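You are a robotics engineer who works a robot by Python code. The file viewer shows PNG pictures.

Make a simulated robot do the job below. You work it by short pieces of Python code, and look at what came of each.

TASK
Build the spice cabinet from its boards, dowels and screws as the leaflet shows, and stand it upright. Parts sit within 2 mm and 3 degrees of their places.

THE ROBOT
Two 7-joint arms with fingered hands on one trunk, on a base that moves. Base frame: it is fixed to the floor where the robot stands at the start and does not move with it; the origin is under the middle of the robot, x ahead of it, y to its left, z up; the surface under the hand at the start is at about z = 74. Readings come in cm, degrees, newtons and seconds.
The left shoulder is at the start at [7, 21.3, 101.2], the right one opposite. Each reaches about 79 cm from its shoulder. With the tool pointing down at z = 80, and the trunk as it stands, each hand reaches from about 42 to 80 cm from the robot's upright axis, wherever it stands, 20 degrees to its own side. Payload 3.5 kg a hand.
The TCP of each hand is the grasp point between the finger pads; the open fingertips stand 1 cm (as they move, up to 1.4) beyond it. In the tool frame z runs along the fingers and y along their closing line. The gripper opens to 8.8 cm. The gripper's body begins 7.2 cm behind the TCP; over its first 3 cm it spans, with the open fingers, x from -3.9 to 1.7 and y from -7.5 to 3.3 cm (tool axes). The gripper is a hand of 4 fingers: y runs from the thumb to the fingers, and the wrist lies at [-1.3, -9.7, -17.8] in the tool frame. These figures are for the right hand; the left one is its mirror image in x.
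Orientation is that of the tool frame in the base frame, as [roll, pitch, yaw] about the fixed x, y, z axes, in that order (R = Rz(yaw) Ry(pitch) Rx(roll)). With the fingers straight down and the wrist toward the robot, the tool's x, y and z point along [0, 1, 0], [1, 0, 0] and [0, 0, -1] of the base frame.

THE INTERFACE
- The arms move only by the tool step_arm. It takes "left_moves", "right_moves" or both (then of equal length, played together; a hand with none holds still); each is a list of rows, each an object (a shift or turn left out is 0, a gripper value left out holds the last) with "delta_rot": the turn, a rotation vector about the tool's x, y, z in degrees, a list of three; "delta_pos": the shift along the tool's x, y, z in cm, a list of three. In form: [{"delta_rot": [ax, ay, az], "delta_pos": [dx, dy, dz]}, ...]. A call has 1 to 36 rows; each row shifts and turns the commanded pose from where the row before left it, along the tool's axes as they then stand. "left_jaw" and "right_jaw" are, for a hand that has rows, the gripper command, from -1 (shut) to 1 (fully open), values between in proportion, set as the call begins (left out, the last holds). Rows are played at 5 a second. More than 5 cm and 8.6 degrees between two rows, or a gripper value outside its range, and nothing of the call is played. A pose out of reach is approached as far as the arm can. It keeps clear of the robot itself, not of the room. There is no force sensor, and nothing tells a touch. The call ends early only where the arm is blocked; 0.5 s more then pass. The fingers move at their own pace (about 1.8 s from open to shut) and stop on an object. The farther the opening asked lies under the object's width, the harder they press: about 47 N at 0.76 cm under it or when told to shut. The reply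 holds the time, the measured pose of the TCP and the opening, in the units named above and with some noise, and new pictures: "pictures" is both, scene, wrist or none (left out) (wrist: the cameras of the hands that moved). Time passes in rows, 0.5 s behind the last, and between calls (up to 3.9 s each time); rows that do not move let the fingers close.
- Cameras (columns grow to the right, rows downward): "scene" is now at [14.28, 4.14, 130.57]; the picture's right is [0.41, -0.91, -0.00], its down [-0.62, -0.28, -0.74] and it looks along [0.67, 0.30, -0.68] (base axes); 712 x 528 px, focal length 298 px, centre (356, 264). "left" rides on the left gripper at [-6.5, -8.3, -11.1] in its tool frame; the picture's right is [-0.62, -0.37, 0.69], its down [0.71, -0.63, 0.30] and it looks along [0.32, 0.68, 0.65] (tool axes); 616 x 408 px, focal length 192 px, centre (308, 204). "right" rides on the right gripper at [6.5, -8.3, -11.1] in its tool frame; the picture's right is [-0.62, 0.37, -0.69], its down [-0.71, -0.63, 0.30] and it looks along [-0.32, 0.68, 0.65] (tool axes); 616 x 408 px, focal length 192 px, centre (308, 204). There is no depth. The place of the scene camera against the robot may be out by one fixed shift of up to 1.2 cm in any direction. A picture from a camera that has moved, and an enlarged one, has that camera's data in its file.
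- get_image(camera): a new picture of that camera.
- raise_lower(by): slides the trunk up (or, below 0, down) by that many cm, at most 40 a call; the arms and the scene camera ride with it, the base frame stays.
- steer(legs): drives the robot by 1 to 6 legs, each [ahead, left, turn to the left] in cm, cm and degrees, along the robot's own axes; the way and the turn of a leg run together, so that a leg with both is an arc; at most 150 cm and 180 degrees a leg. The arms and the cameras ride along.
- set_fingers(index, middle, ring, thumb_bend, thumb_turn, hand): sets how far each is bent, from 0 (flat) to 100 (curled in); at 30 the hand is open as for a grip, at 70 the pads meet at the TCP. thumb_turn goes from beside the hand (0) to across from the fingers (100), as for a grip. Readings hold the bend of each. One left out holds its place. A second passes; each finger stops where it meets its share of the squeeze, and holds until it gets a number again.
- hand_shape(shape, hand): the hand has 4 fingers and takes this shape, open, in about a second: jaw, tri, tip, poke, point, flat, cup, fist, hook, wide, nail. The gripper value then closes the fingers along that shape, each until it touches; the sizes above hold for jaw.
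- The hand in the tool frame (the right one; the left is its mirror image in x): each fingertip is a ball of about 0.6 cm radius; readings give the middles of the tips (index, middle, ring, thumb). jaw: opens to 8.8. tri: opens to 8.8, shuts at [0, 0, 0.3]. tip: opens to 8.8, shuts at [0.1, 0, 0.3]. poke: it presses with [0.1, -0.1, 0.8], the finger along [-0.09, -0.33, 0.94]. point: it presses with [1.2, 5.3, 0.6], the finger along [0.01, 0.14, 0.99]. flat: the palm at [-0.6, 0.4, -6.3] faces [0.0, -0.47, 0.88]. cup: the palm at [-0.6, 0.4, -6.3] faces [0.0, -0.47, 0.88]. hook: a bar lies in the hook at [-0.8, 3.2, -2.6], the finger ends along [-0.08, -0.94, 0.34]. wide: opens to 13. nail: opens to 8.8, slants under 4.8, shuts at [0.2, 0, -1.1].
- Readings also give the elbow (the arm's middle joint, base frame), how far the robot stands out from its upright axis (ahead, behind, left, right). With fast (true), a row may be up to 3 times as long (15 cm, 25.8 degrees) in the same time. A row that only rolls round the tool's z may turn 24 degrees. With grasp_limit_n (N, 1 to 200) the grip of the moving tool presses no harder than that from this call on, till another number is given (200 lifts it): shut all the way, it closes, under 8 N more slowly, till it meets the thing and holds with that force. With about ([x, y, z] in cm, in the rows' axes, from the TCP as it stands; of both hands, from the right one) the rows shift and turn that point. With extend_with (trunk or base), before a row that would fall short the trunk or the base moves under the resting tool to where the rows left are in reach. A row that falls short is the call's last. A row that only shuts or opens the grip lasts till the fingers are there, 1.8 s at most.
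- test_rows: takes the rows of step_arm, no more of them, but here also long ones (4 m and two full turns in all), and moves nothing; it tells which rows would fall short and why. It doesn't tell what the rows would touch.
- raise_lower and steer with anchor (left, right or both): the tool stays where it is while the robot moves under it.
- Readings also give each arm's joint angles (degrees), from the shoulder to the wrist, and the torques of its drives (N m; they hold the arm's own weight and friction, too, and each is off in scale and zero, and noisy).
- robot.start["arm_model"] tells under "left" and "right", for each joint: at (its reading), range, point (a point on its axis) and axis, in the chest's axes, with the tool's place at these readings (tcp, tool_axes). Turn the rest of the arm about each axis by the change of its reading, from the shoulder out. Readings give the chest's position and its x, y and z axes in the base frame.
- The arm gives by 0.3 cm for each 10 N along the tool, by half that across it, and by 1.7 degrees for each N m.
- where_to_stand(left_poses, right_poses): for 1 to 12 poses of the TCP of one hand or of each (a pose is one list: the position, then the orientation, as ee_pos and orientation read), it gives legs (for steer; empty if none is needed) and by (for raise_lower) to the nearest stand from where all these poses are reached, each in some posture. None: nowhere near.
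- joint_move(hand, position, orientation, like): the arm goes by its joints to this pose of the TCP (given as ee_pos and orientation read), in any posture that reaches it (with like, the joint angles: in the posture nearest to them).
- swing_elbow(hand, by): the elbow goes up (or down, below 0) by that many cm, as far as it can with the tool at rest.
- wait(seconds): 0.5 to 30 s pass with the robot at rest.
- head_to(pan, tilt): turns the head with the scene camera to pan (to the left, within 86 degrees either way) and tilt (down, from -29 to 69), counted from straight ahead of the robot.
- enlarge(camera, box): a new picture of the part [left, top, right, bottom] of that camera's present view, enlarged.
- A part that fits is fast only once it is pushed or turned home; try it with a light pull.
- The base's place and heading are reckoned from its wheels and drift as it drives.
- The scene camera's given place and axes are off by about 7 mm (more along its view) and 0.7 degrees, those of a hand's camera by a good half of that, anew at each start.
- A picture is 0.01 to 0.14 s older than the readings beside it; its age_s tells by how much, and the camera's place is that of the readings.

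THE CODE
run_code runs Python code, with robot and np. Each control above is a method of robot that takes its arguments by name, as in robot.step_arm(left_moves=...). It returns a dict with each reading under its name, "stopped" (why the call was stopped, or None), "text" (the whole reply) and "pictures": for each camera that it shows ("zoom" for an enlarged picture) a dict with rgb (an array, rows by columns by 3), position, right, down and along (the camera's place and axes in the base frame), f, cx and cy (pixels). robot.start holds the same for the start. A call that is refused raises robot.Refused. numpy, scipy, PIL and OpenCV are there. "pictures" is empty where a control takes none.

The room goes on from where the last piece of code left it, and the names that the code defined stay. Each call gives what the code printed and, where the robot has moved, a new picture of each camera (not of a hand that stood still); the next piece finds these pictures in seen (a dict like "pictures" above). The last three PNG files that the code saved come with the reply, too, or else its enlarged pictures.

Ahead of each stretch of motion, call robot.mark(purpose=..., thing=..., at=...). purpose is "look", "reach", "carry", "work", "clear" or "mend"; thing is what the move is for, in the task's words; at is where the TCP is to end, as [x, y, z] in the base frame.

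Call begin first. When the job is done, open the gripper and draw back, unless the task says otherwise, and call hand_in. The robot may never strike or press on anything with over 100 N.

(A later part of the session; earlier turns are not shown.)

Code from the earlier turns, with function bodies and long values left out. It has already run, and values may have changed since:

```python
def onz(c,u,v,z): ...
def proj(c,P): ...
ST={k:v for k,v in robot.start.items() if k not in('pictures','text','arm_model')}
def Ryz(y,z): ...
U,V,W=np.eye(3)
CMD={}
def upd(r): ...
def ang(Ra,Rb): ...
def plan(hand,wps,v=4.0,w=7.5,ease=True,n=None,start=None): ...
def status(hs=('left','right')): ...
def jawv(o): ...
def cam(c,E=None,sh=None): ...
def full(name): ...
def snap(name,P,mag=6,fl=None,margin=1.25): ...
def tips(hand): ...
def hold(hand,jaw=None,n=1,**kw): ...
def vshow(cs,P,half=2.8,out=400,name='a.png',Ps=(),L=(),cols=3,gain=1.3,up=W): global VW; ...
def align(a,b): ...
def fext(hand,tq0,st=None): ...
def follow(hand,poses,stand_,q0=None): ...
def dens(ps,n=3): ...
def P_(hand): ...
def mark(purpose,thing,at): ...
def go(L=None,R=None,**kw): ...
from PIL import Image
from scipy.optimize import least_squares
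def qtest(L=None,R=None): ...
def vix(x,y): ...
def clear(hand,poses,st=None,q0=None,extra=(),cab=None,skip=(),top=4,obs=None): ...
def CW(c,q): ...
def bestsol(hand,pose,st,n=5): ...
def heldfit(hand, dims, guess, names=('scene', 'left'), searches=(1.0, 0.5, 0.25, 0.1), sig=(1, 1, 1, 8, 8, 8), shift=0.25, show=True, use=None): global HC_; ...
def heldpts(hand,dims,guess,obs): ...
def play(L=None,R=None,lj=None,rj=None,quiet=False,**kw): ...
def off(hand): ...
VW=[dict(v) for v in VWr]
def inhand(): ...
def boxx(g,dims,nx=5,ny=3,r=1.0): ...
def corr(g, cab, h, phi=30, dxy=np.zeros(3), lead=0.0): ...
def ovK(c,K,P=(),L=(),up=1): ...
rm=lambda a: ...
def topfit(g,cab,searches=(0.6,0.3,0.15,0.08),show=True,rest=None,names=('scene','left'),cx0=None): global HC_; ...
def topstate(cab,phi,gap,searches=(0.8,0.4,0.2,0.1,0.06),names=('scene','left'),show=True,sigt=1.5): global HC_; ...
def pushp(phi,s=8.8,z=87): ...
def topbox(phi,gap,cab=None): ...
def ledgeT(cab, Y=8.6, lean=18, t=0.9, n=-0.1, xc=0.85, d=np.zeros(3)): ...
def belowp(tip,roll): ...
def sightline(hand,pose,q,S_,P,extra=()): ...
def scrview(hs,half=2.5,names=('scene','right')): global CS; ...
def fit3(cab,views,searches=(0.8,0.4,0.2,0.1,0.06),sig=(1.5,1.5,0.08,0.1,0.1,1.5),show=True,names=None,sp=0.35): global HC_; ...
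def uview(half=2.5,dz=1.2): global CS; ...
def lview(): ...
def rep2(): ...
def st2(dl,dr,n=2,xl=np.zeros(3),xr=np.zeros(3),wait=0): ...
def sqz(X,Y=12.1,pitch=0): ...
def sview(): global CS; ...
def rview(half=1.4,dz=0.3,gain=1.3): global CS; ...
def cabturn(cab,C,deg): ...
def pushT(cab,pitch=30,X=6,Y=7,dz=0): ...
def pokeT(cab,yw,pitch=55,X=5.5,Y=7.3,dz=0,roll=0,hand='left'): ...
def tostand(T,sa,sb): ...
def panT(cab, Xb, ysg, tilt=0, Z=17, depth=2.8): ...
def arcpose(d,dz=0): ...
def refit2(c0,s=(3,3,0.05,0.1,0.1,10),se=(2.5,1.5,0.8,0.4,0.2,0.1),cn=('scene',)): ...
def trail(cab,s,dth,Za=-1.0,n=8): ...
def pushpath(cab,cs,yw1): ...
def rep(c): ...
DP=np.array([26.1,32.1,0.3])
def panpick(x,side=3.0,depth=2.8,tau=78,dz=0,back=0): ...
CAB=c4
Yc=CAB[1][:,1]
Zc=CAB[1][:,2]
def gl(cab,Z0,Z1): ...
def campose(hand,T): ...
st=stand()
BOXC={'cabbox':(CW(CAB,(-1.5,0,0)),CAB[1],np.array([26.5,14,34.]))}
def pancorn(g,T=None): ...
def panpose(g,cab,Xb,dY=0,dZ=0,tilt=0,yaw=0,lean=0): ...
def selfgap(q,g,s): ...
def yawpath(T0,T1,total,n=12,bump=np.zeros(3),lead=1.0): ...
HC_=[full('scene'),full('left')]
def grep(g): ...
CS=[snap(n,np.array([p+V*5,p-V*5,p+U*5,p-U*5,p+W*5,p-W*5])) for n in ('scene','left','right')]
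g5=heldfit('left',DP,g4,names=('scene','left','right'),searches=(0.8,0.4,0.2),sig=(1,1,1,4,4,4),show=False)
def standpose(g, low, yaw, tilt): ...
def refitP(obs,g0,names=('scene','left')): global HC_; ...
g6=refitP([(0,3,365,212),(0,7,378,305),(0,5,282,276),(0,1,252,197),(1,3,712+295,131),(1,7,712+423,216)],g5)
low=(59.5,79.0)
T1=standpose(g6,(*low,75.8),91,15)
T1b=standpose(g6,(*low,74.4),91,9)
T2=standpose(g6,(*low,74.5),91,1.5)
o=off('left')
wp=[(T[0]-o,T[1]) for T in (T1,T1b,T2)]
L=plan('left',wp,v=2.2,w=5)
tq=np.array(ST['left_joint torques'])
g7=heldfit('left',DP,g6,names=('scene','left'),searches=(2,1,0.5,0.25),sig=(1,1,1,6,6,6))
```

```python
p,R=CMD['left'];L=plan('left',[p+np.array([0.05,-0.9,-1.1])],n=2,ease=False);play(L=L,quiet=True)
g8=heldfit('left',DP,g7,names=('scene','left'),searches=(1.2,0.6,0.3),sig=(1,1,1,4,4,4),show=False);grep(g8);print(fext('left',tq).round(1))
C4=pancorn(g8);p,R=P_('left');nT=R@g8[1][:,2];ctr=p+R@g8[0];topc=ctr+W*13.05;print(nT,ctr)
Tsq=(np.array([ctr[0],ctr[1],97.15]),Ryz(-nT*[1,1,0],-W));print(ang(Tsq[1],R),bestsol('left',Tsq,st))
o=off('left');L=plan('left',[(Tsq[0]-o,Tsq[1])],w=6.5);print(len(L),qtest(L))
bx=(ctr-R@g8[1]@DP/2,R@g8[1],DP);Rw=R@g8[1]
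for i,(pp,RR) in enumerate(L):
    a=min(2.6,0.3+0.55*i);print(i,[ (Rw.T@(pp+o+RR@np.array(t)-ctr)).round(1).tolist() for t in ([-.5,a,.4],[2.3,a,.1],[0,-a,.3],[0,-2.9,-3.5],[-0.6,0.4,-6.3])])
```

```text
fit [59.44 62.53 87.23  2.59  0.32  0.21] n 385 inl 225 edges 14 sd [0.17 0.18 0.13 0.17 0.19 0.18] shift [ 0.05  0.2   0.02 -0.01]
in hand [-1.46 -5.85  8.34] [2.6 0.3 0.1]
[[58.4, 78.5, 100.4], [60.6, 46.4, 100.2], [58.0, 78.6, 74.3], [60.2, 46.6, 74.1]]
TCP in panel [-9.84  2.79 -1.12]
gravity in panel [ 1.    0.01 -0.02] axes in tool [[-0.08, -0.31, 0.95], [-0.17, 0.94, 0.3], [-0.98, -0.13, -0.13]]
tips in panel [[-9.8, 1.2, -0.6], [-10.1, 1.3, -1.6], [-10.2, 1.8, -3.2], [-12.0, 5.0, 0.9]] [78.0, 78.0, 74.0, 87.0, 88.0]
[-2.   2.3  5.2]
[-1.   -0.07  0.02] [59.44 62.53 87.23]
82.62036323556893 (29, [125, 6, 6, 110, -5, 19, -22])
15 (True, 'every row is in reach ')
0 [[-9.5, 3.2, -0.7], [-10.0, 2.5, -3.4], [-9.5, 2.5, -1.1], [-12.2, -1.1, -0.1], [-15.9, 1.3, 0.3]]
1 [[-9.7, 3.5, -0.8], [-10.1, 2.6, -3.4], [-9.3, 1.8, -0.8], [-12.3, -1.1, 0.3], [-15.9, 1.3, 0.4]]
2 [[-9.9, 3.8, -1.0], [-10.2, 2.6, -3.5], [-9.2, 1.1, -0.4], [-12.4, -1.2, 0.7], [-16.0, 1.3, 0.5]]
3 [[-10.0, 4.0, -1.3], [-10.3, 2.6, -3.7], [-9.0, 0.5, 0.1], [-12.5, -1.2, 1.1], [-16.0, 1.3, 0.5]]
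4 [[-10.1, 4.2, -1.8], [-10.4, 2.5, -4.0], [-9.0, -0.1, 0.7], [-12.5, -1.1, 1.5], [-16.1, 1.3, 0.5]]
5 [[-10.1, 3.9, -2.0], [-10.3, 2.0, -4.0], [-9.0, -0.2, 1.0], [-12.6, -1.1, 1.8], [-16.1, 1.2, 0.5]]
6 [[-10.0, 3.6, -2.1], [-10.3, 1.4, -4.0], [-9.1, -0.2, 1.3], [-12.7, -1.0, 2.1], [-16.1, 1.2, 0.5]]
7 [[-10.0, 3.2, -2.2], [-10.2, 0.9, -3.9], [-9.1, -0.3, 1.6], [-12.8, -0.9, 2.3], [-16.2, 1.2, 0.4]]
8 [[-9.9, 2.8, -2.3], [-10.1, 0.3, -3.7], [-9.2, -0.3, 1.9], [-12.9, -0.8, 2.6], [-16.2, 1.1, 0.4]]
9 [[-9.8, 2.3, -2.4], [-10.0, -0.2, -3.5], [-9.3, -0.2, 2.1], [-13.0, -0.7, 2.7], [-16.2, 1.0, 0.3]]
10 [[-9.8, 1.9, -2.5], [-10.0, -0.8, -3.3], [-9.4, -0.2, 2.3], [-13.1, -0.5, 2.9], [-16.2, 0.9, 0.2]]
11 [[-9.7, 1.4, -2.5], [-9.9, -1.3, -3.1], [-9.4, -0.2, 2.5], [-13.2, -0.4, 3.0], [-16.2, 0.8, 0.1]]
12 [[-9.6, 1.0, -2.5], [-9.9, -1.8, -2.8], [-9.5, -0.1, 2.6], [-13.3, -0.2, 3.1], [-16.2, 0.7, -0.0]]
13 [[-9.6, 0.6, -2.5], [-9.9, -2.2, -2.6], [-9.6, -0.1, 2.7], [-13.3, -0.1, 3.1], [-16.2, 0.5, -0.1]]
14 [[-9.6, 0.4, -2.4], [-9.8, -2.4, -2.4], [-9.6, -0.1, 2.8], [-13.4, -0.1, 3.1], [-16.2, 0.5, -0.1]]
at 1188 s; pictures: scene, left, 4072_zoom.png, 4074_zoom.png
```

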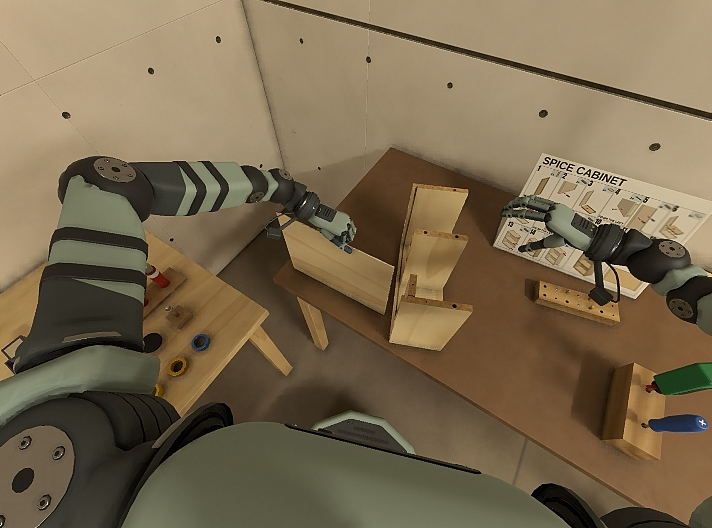

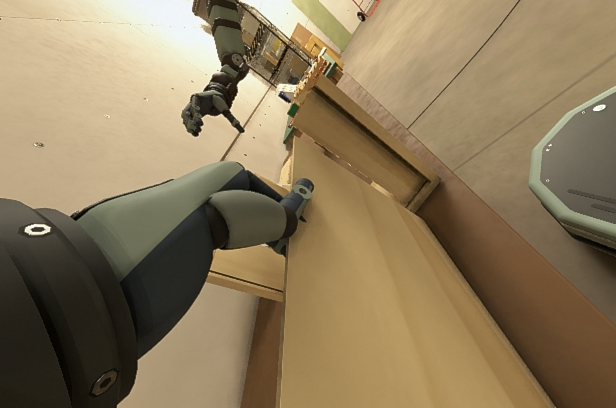

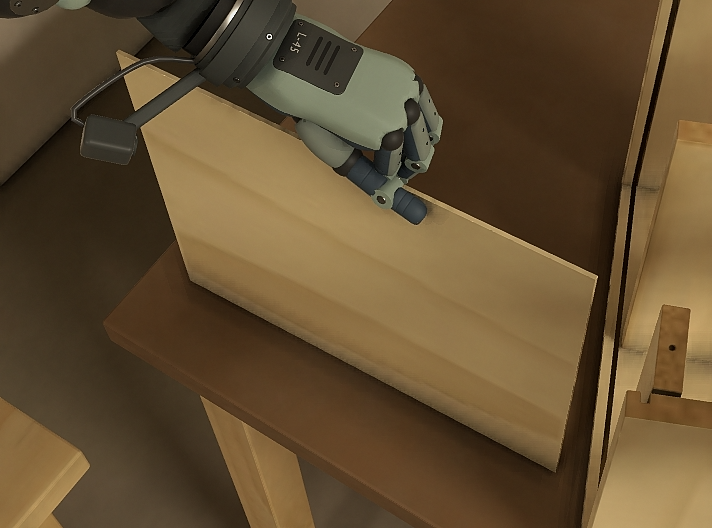

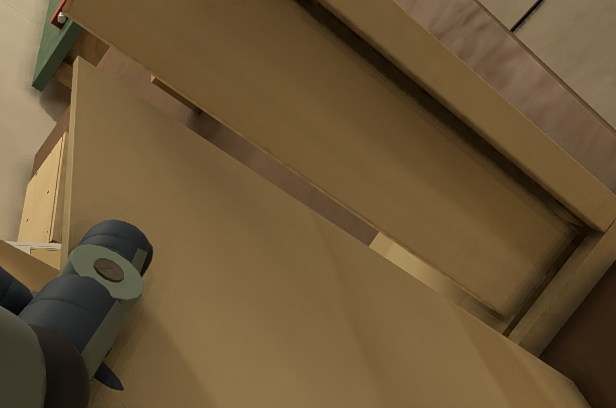

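```python
play(L=[CMD['left']]*2+L,lj=jawv(3.6),quiet=True);status(('left',));print(ST['left_bend'])
p,R=P_('left');gS=(R.T@(ctr-p),R.T@Rw)
gS=heldfit('left',DP,gS,names=('scene','left'),searches=(2.5,1.2,0.6,0.3),sig=(2,2,1,6,6,6));grep(gS)
```

```text
left at [59.36 62.46 97.09] dev [ 0.03  0.15 -0.29] rot [0.3 0.1 0.7] open 3.54 q [105, 41, 54, 111, 36, 26, -46]
[54.0, 54.0, 54.0, 54.0, 100.0]
fit [60.41 61.27 87.16 -1.77  0.6   6.25] n 103 inl 33 edges 10 sd [0.21 0.16 0.15 0.22 0.24 0.24] shift [ 0.   -0.15  0.11  0.01]
in hand [-1.33  0.97  9.92] [ 0.8 -1.7 -6.2]
[[57.8, 77.4, 99.9], [63.4, 45.8, 100.6], [57.1, 76.7, 73.8], [62.7, 45.1, 74.5]]
TCP in panel [-9.93 -1.14  1.13]
gravity in panel [ 1.   -0.02 -0.03] axes in tool [[-0.03, -0.03, 1.0], [-0.99, 0.1, -0.03], [-0.1, -0.99, -0.03]]
tips in panel [[-9.6, -0.4, -1.1], [-9.7, -1.9, -1.3], [-10.0, -3.2, -1.4], [-9.5, -1.4, 3.6]] [54.0, 54.0, 54.0, 54.0, 100.0]
at 1193 s; pictures: scene, left, a.png
```

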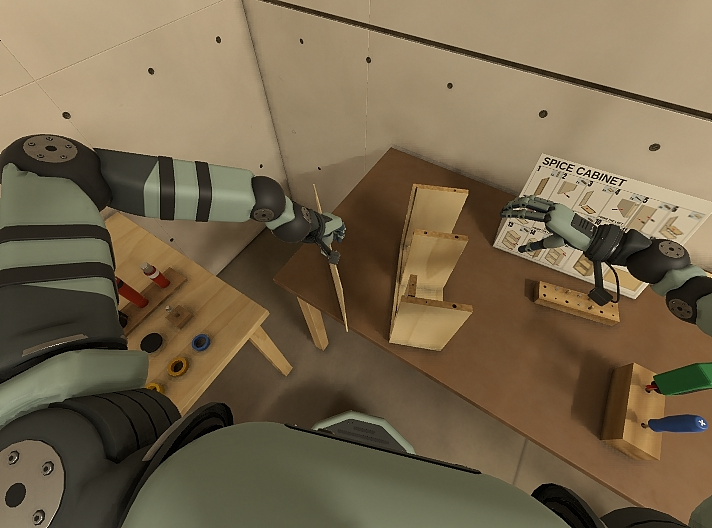

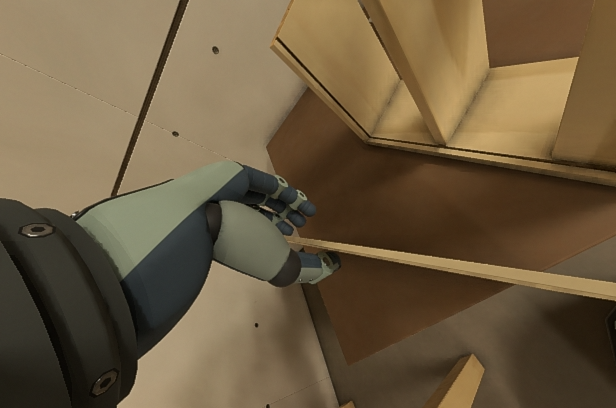

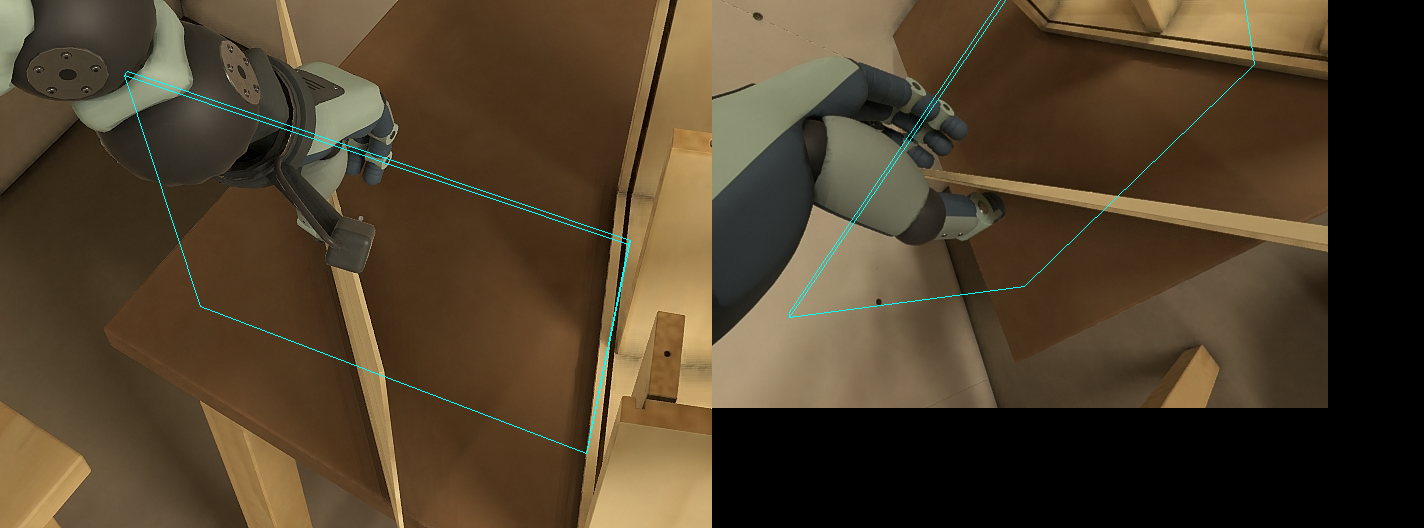

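```python
z=snap('scene',np.array([[45,45,74],[75,80,100],[45,45,100],[75,80,74]]),margin=1.15);HC_=[z,full('left')]
Image.fromarray(np.clip(z['rgb']*1.3,0,255).astype(np.uint8)).resize((1424,1056),Image.BICUBIC).save('a.png')
```

```text
at 1193 s; pictures: a.png
```

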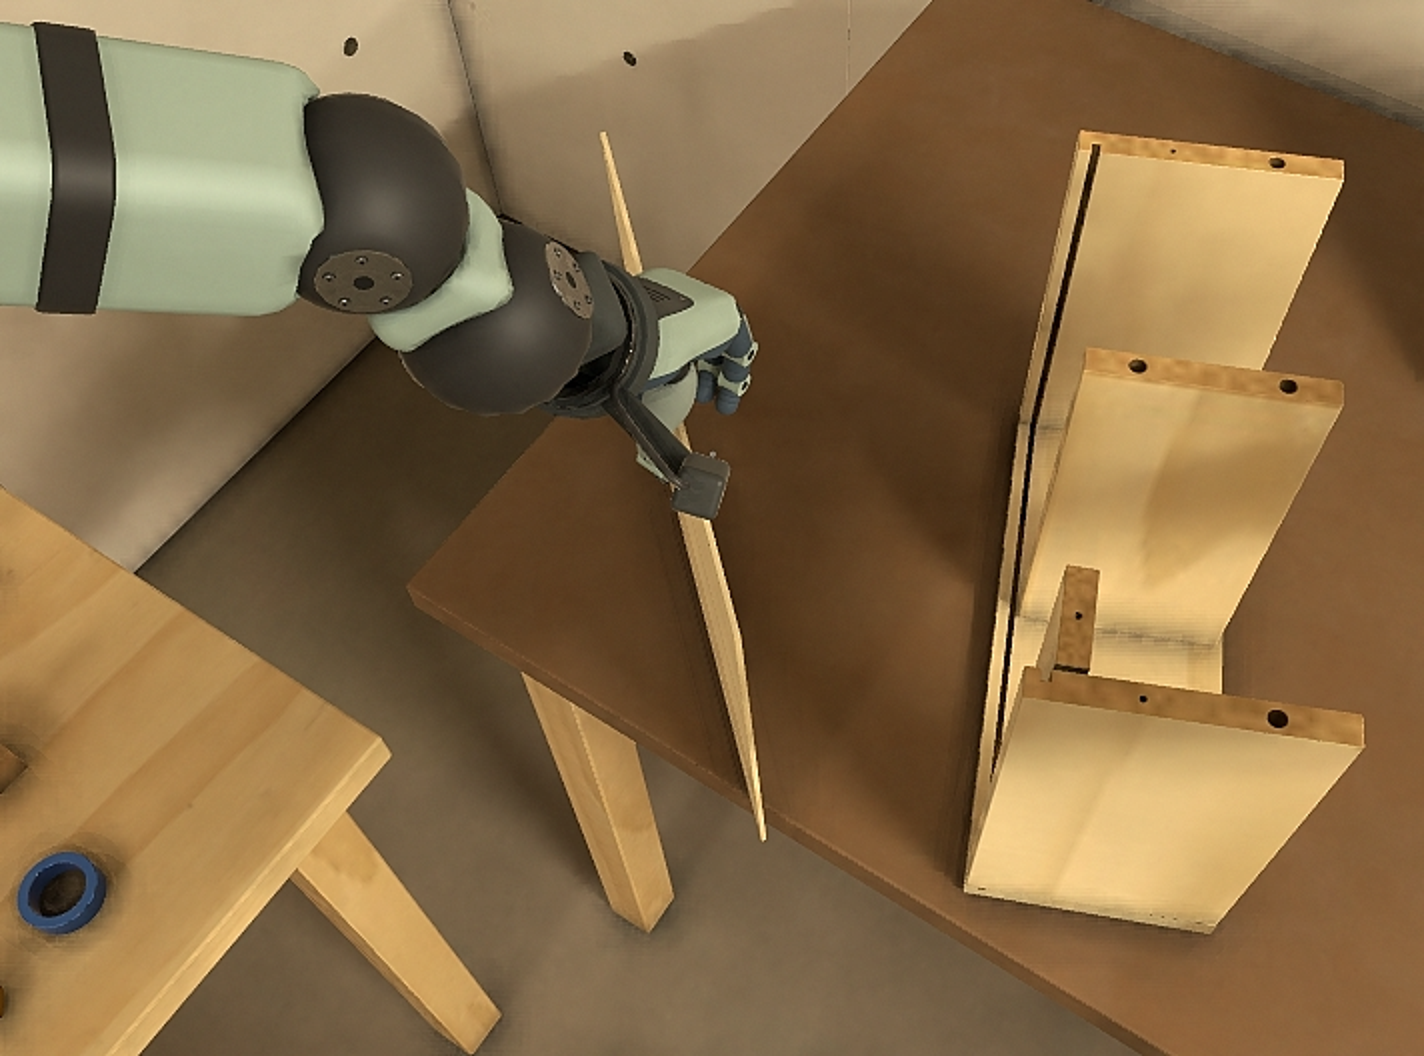

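```python
k=cam(z);A_=onz(k,302-.25,66-.25,100.1);B_=onz(k,370-.25,321-.25,100.1);C_=onz(k,381.5-.25,420-.25,74.08);print(A_,B_,C_,np.linalg.norm(A_-B_))
e1=(B_-A_)/np.linalg.norm(B_-A_);e0=C_-B_;e0-=e1*(e0@e1);e0/=np.linalg.norm(e0);Rw=np.c_[e0,e1,np.cross(e0,e1)];ctr=(A_+B_)/2+e0*13.05
p,R=P_('left');gS=(R.T@(ctr-p),R.T@Rw);grep(gS)
gS=heldfit('left',DP,gS,names=('scene','left'),searches=(0.6,0.3,0.15),sig=(0.5,0.5,0.1,2,2,2));grep(gS)
```

```text
[ 71.13  76.69 100.1 ] [ 49.71  52.52 100.1 ] [50.09 52.53 74.08] 32.29863216881449
[[71.0, 76.7, 100.1], [49.7, 52.7, 100.1], [71.2, 76.5, 74.0], [49.9, 52.5, 74.0]]
TCP in panel [-10.03   2.31  -0.59]
gravity in panel [1.   0.   0.01] axes in tool [[-0.01, 0.01, 1.0], [-0.69, -0.72, -0.0], [0.72, -0.69, 0.02]]
tips in panel [[-9.7, 1.0, -2.6], [-9.7, -0.0, -1.5], [-10.0, -1.0, -0.5], [-9.7, 4.1, 1.2]] [54.0, 54.0, 54.0, 54.0, 100.0]
fit [60.52 64.76 87.03  0.07 -0.22  0.08] n 224 inl 201 edges 10 sd [0.14 0.19 0.08 0.5  0.49 0.07] shift [ 0.13  0.   -0.06  0.11]
in hand [ 2.15  1.35 10.07] [-0.2  0.1 -0.1]
[[70.9, 77.0, 100.1], [49.6, 52.9, 100.0], [71.2, 76.8, 74.0], [49.9, 52.8, 73.9]]
TCP in panel [-10.06   2.45  -0.78]
gravity in panel [1.   0.   0.01] axes in tool [[-0.01, 0.01, 1.0], [-0.7, -0.72, 0.0], [0.72, -0.69, 0.02]]
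tips in panel [[-9.7, 1.2, -2.7], [-9.7, 0.1, -1.7], [-10.0, -0.9, -0.7], [-9.7, 4.3, 1.0]] [54.0, 54.0, 54.0, 54.0, 100.0]
at 1193 s; pictures: a.png
```

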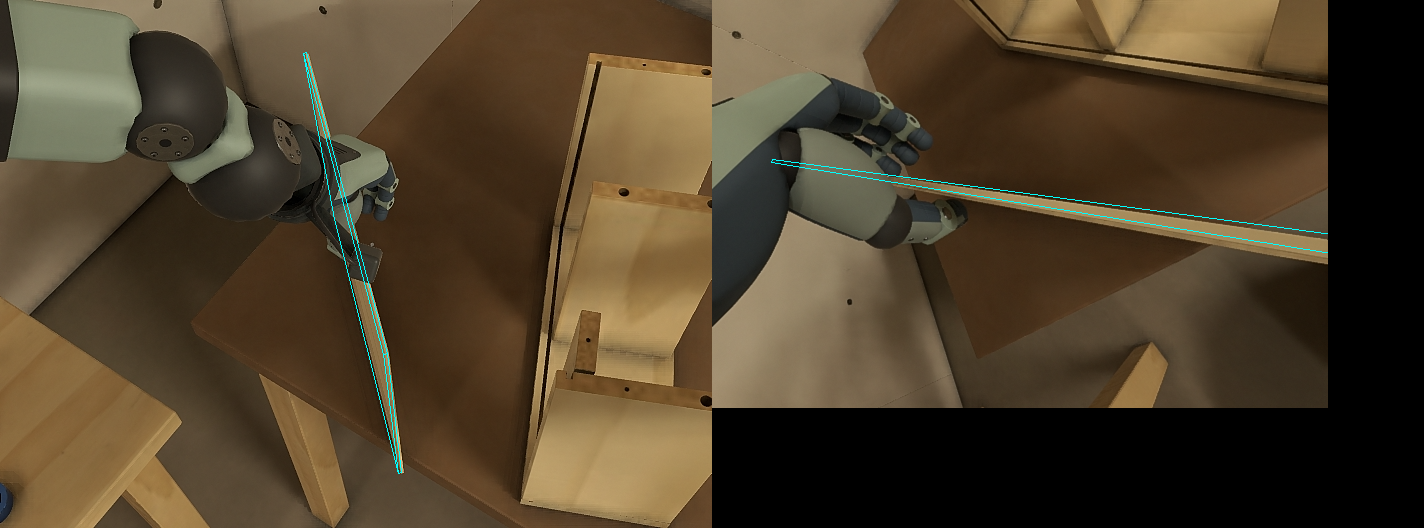

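```python
p,R=P_('left');Rw=R@gS[1];ctr=p+R@gS[0];nT=Rw[:,2]*[1,1,0];nT/=np.linalg.norm(nT)
Tsq=(np.array([ctr[0],ctr[1],97.1])+nT*0.1+Rw[:,1]*0.15-W*0.0,Ryz(-nT,-W));print(ang(Tsq[1],R),bestsol('left',Tsq,st))
o=off('left');L=plan('left',[(Tsq[0]-o,Tsq[1])],w=6.5)
for i,(pp,RR) in enumerate(L): print(i,[ round(float((Rw.T@(pp+o+RR@np.array(t)-ctr))[2]),1) for t in ([-.5,2.4,.4],[2.3,2.4,.1],[0,-2.5,.3])],end='; ')
go(L=L,quiet=True);status(('left',))
p,R=P_('left');gS=(R.T@(ctr-p),R.T@Rw);gS=heldfit('left',DP,gS,names=('scene','left'),searches=(1.5,0.8,0.4,0.2),sig=(1,1,0.1,4,4,4));grep(gS)
```

```text
45.9748209637395 (54, [106, 41, 45, 90, 18, -19, -94])
0 [-2.8, -1.0, 1.1]; 1 [-2.9, -1.2, 1.4]; 2 [-2.8, -1.4, 1.6]; 3 [-2.8, -1.7, 1.9]; 4 [-2.8, -1.9, 2.0]; 5 [-2.7, -2.1, 2.2]; 6 [-2.6, -2.3, 2.4]; 7 [-2.5, -2.4, 2.4]; 8 [-2.4, -2.4, 2.5]; left at [60.38 64.6  97.01] dev [ 0.06  0.05 -0.38] rot [0.3 0.2 0.9] open 3.54 q [105, 43, 49, 92, 22, -16, -96]
fit [59.7  65.41 87.12 -2.91 -3.18  0.05] n 326 inl 277 edges 12 sd [0.09 0.16 0.06 0.27 0.25 0.08] shift [ 0.19 -0.02 -0.1   0.06]
in hand [ 0.16 -0.97  9.89] [-4.3 -0.1 -0.1]
[[69.3, 78.3, 100.1], [48.1, 54.2, 100.1], [71.1, 76.8, 74.1], [49.9, 52.7, 74.1]]
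TCP in panel [-9.76  0.14 -1.9 ]
gravity in panel [1.   0.   0.09] axes in tool [[-0.0, 0.09, 1.0], [-1.0, -0.01, 0.0], [0.01, -1.0, 0.09]]
tips in panel [[-9.2, 0.6, -4.2], [-9.2, -0.8, -4.2], [-9.5, -2.2, -4.2], [-9.6, 0.2, 0.6]] [54.0, 54.0, 54.0, 54.0, 100.0]
at 1196 s; pictures: scene, left, a.png
```

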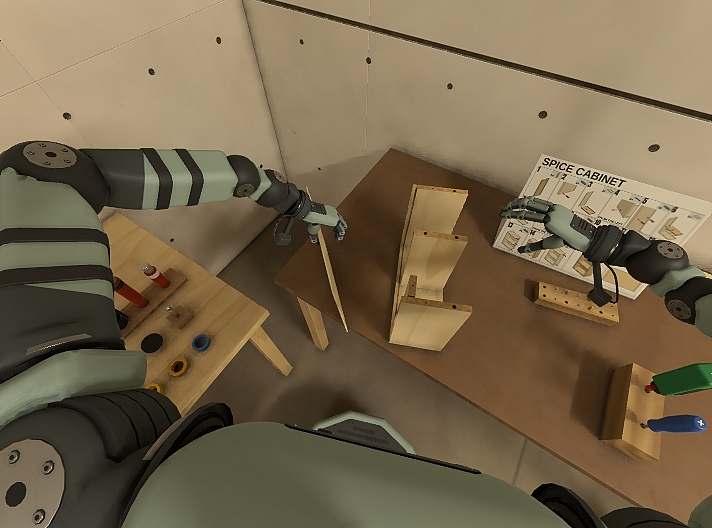

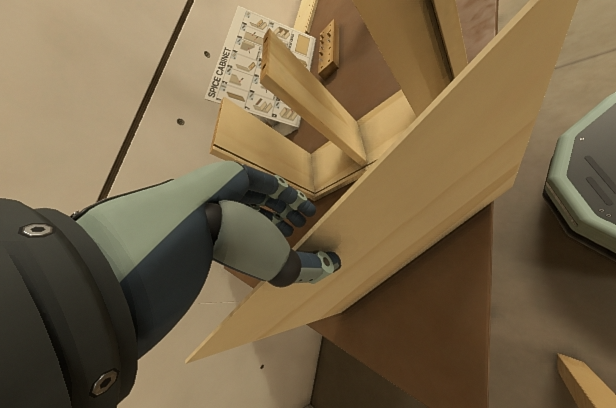

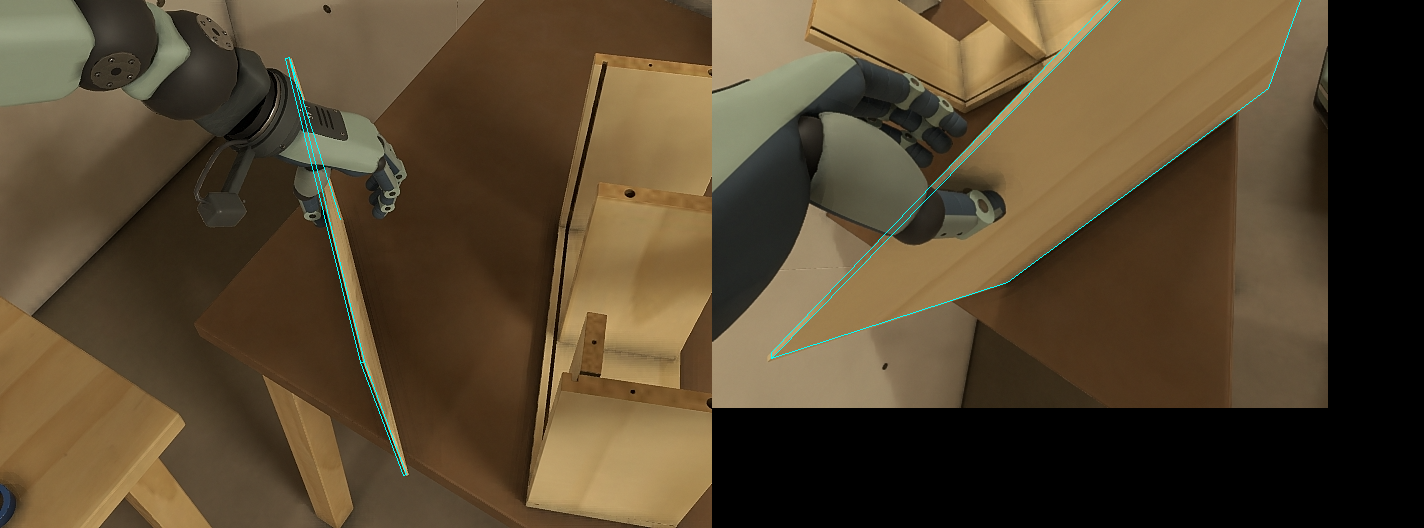

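```python
hold('left',jawv(0.06),n=7,grasp_limit_n=15,quiet=True)
def tp(): p,R=P_('left');print(ST['time_s'],ST['left_opening'],np.round([R.T@(t-p) for t in tips('left')],2).tolist(),ST['left_bend'])
tp();upd(robot.wait(seconds=0.6));tp()
p,R=P_('left');gS=(R.T@(ctr-p),R.T@Rw);gS=heldfit('left',DP,gS,names=('scene','left'),searches=(1.5,0.8,0.4,0.2),sig=(1,1,0.1,4,4,4));grep(gS)
```

```text
1198.9 0.0 [[-0.46, 0.43, 0.27], [1.01, 0.39, 0.3], [2.29, 0.31, -0.05], [-0.12, -0.56, 0.36]] [71.0, 71.0, 71.0, 70.0, 100.0]
1199.5 0.0 [[-0.46, 0.43, 0.27], [1.01, 0.39, 0.3], [2.29, 0.31, -0.05], [-0.12, -0.56, 0.36]] [71.0, 71.0, 71.0, 70.0, 100.0]
fit [60.22 63.72 86.97 -3.28  2.3   2.72] n 166 inl 64 edges 10 sd [0.28 0.21 0.08 0.32 0.38 0.12] shift [ 0.01 -0.01  0.18 -0.05]
in hand [-0.8   0.55 10.  ] [-0.4 -4.  -2.7]
[[70.5, 77.1, 98.9], [50.4, 52.1, 101.0], [69.8, 75.5, 72.9], [49.7, 50.5, 75.0]]
TCP in panel [-10.05  -0.14   0.27]
gravity in panel [ 1.   -0.07  0.02] axes in tool [[-0.07, 0.03, 1.0], [-1.0, 0.03, -0.07], [-0.03, -1.0, 0.03]]
tips in panel [[-9.7, 0.3, -0.1], [-9.8, -1.2, -0.1], [-10.2, -2.4, -0.1], [-9.7, -0.1, 0.8]] [71.0, 71.0, 71.0, 70.0, 100.0]
at 1200 s; pictures: scene, left, a.png
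```

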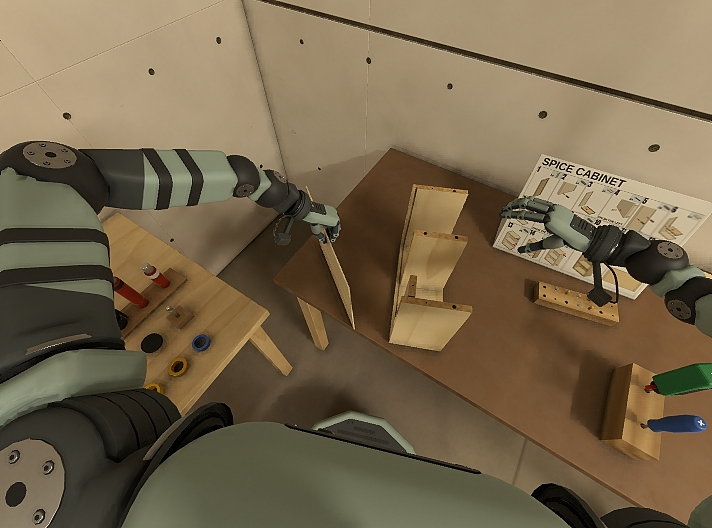

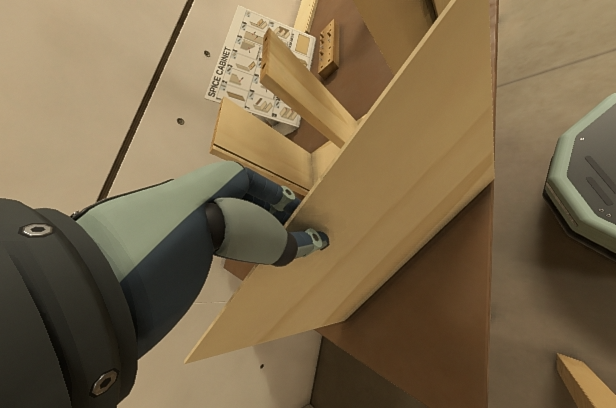

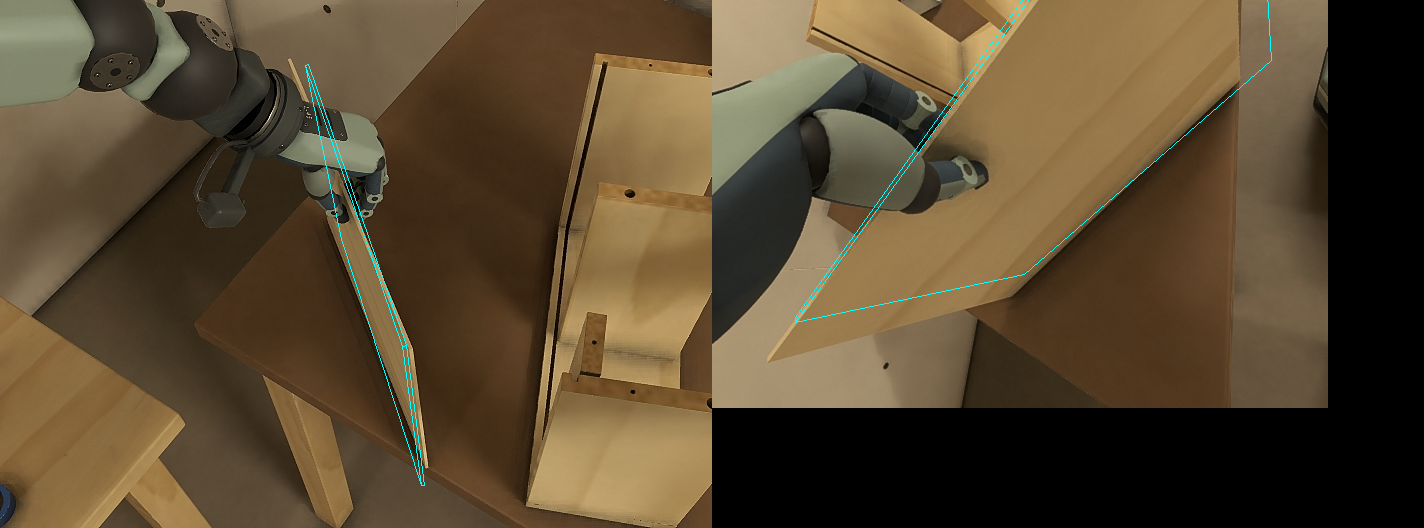

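```python
mark('carry','back panel',CW(CAB,(50,13.07,17)))
p,R=CMD['left'];go(L=plan('left',[p+W*5+U*0.5],v=1.8),quiet=True);tp()
gs0=(np.array([0.15,0,9.95]),rm([0,0,-8])@np.c_[[0,0,1.],[-1,0,0],[0,-1,0]])
gS=heldfit('left',DP,gs0,names=('scene','left'),searches=(2,1,0.5,0.25),sig=(0.4,0.3,0.3,5,5,5));grep(gS)
```

```text
1200.9 0.0 [[-0.54, 0.51, 0.17], [0.84, 0.26, 0.32], [2.29, 0.2, -0.0], [-0.12, -0.56, 0.36]] [70.0, 71.0, 71.0, 70.0, 100.0]
fit [60.81 64.93 92.19  0.28 -0.56  2.4 ] n 406 inl 258 edges 15 sd [0.1  0.13 0.07 0.12 0.14 0.09] shift [ 0.08  0.02 -0.04  0.24]
in hand [ 0.13 -0.1   9.78] [-0.2  0.6 -2.4]
[[68.7, 78.7, 105.4], [52.5, 51.0, 105.0], [68.8, 79.0, 79.3], [52.7, 51.3, 78.9]]
TCP in panel [-9.78  0.05 -0.13]
gravity in panel [ 1.    0.01 -0.  ] axes in tool [[0.01, 0.0, 1.0], [-0.98, 0.18, 0.01], [-0.18, -0.98, 0.01]]
tips in panel [[-9.6, 0.7, -0.5], [-9.5, -0.7, -0.5], [-9.8, -2.2, -0.7], [-9.4, 0.1, 0.4]] [70.0, 71.0, 71.0, 70.0, 100.0]
at 1201 s; pictures: scene, left, a.png
```

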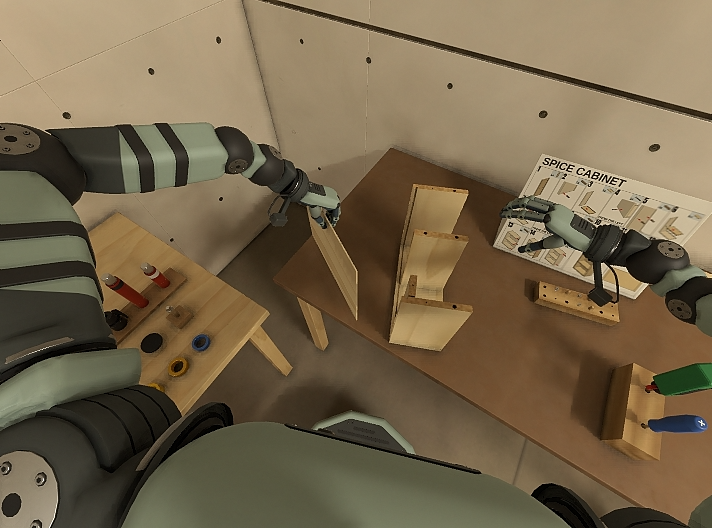

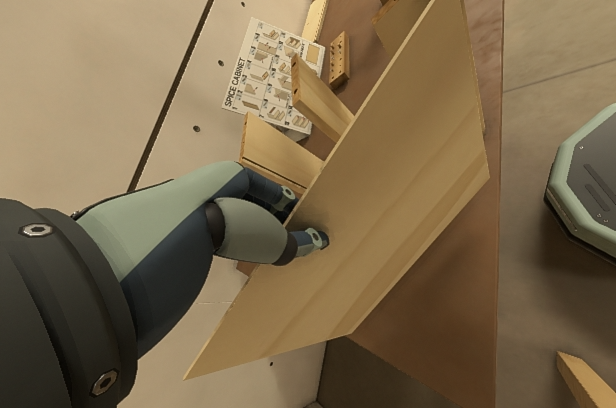

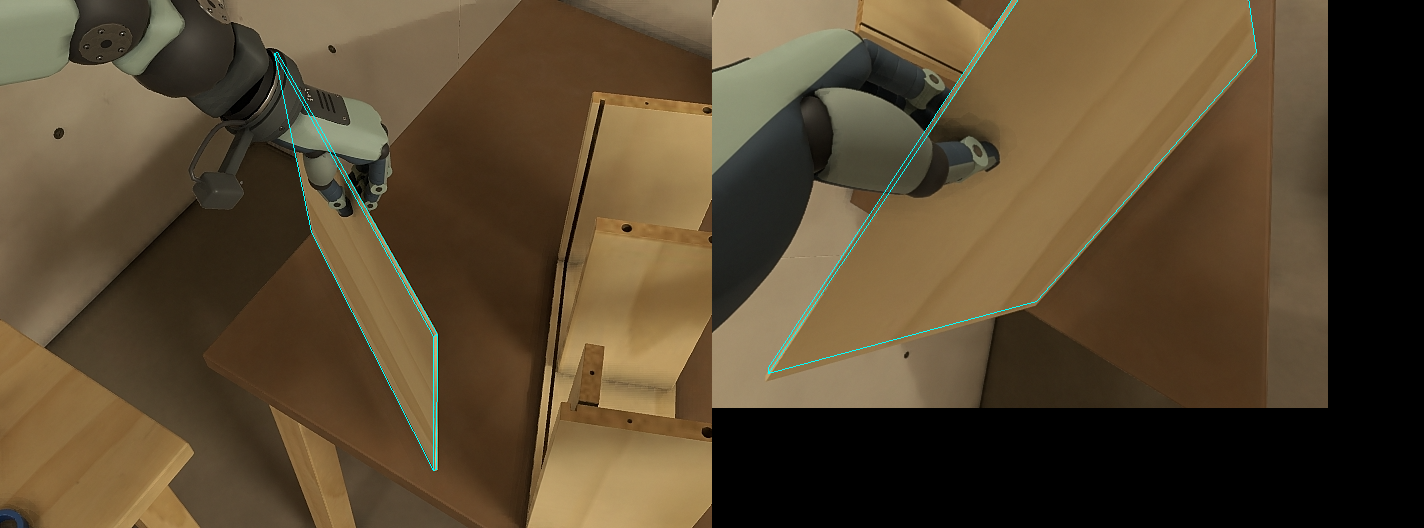

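```python
def panpose(g,cab,Xb,dY=0,dZ=0,tilt=0,yaw=0,lean=0):
    Xc_,Yc_,Zc_=cab[1].T;Rt=rm(Yc_*tilt)@rm(Xc_*yaw)@rm(Zc_*lean)@np.c_[-Xc_,Zc_,Yc_];R=Rt@g[1].T
    low=CW(cab,(Xb,13.07+dY,17+dZ));c=low-Rt[:,0]*13.05;return (c-R@g[0],R)
o=off('left');T0=panpose(gS,CAB,22,dY=13,dZ=1,yaw=14);T1=panpose(gS,CAB,28.5,dY=4,yaw=3);T2=panpose(gS,CAB,27.2)
L=plan('left',[(T[0]-o,T[1]) for T in (T0,T1,T2)],v=3,w=5);PX=boxx(gS,DP,6,9,r=0.3);print(len(L));clear('left',L[:-3],extra=PX,skip=('panel',),obs=BOXC)
print(follow('left',dens([T2,panpose(gS,CAB,3)],4),st,np.array([129,0,49,49,21,-80,-91.]))[:3])
go(L=L,quiet=True);status(('left',));tp()
```

```text
14
left ikerr 0.0 [(4.6, 'cabbox', 'board', 10), (4.6, 'top', 'board', 10), (5.6, 'rail', 'board', 10), (6.6, 'bot', 'board', 10)] q [129, 9, 50, 55, 27, -73, -94]
(np.float64(24.3), array([125.,   1.,  49.,  47.,  17., -75., -87.]), array([104.,   3.,  41.,  58.,   6., -50., -94.]))
left at [ 70.25  47.16 125.59] dev [ 0.42  0.22 -0.53] rot [0.3 0.5 0.8] open 0.0 q [124, -1, 52, 43, 31, -76, -98]
1204.8 0.0 [[-0.54, 0.51, 0.17], [0.84, 0.26, 0.32], [2.29, 0.2, 0.0], [-0.12, -0.56, 0.36]] [70.0, 71.0, 71.0, 70.0, 100.0]
at 1205 s; pictures: scene, left
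```

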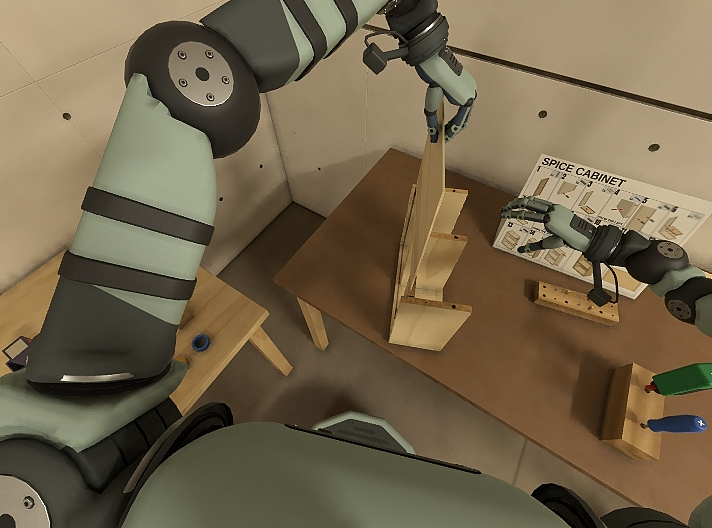

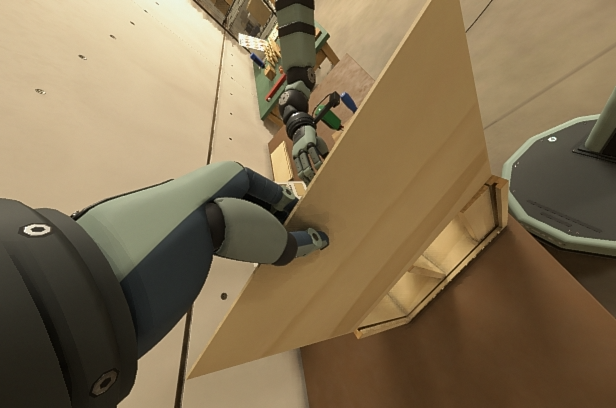

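```python
def panviews(cab,half=2.2,dz=0.7,out=460,gain=1.4,names=('scene','left','right')):
    global CS
    Ps=[CW(cab,(25+dz,13.07,32.8)),CW(cab,(25+dz,13.07,1.2))];CS=[];PP=[]
    fl={n:full(n) for n in names}
    for P in Ps:
        for n in names:
            CS.append(snap(n,np.array([P+a*half for a in (U,-U,V,-V,W,-W)]),fl=fl[n],margin=1.1));PP.append(P)
    vshow(CS,PP,half=half,out=out,gain=gain,cols=len(names))
panviews(CAB,half=2.8,dz=1.0)
```

```text
at 1205 s; pictures: a.png
```

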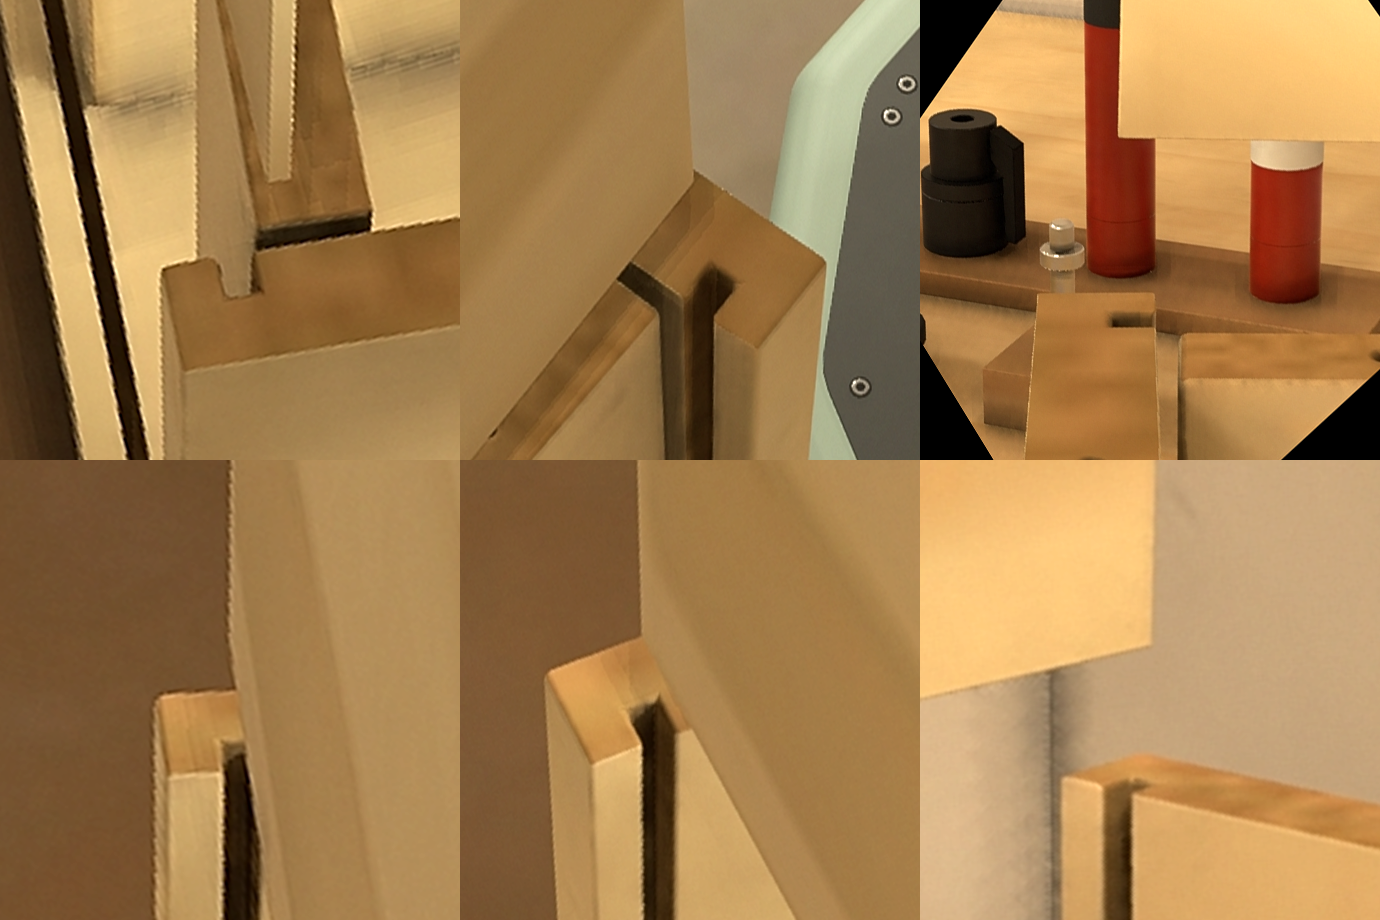

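```python
def cornerfit(Z,obs):
    G=CW(CAB,(25,13.07,Z))
    def res(d):
        r=[]
        for g,gY,p_,pY in obs:
            k=cam(VW[vix(*g)]);s=k['f']/np.linalg.norm(G-k['position']);q=proj(k,np.array([G+Yc*gY,G+CAB[1]@d+Yc*pY]));r+=list(((q[1]-q[0])-(np.array(p_,float)-g))/s)
        return np.array(r)
    so=least_squares(res,np.zeros(3));print('Z',Z,'corner - groove bottom (X,Y,Z)',so.x.round(2),'res',so.fun.round(2));return so.x
dn_=cornerfit(33.1,[((245,294.5),0,(280.5,181),0),((729.5,274.5),0,(694,174),.15),((1111,318.5),0,(1119,137),-.15)])
df_=cornerfit(0.9,[((643.5,704),0,(641,630),.15),((1138,781),0,(1152,644),-.15)])
```

```text
Z 33.1 corner - groove bottom (X,Y,Z) [ 2.6  -0.53 -0.11] res [ 0.09 -0.01  0.06  0.06  0.   -0.02]
Z 0.9 corner - groove bottom (X,Y,Z) [ 1.77 -0.1   0.04] res [-0.  0.  0. -0.]
at 1205 s; pictures: none, as the robot has not moved
```

```python
def panmove(dn,df,Xn,Xf,dYn=0,dYf=0,dZ=0,lean=0):
    a=CW(CAB,np.array([25,13.07,33.1])+dn);b=CW(CAB,np.array([25,13.07,0.9])+df)
    a2=CW(CAB,(25+Xn,13.07+dYn,33.05+dZ));b2=CW(CAB,(25+Xf,13.07+dYf,0.95+dZ))
    Q=rm(Zc*lean)@align((a-b)/np.linalg.norm(a-b),(a2-b2)/np.linalg.norm(a2-b2));p,R=CMD['left']
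    return ((a2+b2)/2+Q@(p-(a+b)/2),Q@R)
p,R=P_('left');print('lean',np.degrees(np.arcsin((R@gS[1][:,0])@Yc)))
T=panmove(dn_,df_,0.75,0.45);print(T[0]-CMD['left'][0],ang(T[1],CMD['left'][1]))
play(L=plan('left',[T],n=3),quiet=True);tp();panviews(CAB,half=1.6,dz=0.3)
```

```text
lean 0.5103414156067569
[-0.51  0.13 -1.59] 1.2076224161926405
1205.8 0.0 [[-0.54, 0.51, 0.17], [0.84, 0.26, 0.32], [2.29, 0.2, -0.0], [-0.12, -0.56, 0.36]] [70.0, 71.0, 71.0, 70.0, 100.0]
at 1206 s; pictures: scene, left, a.png
```

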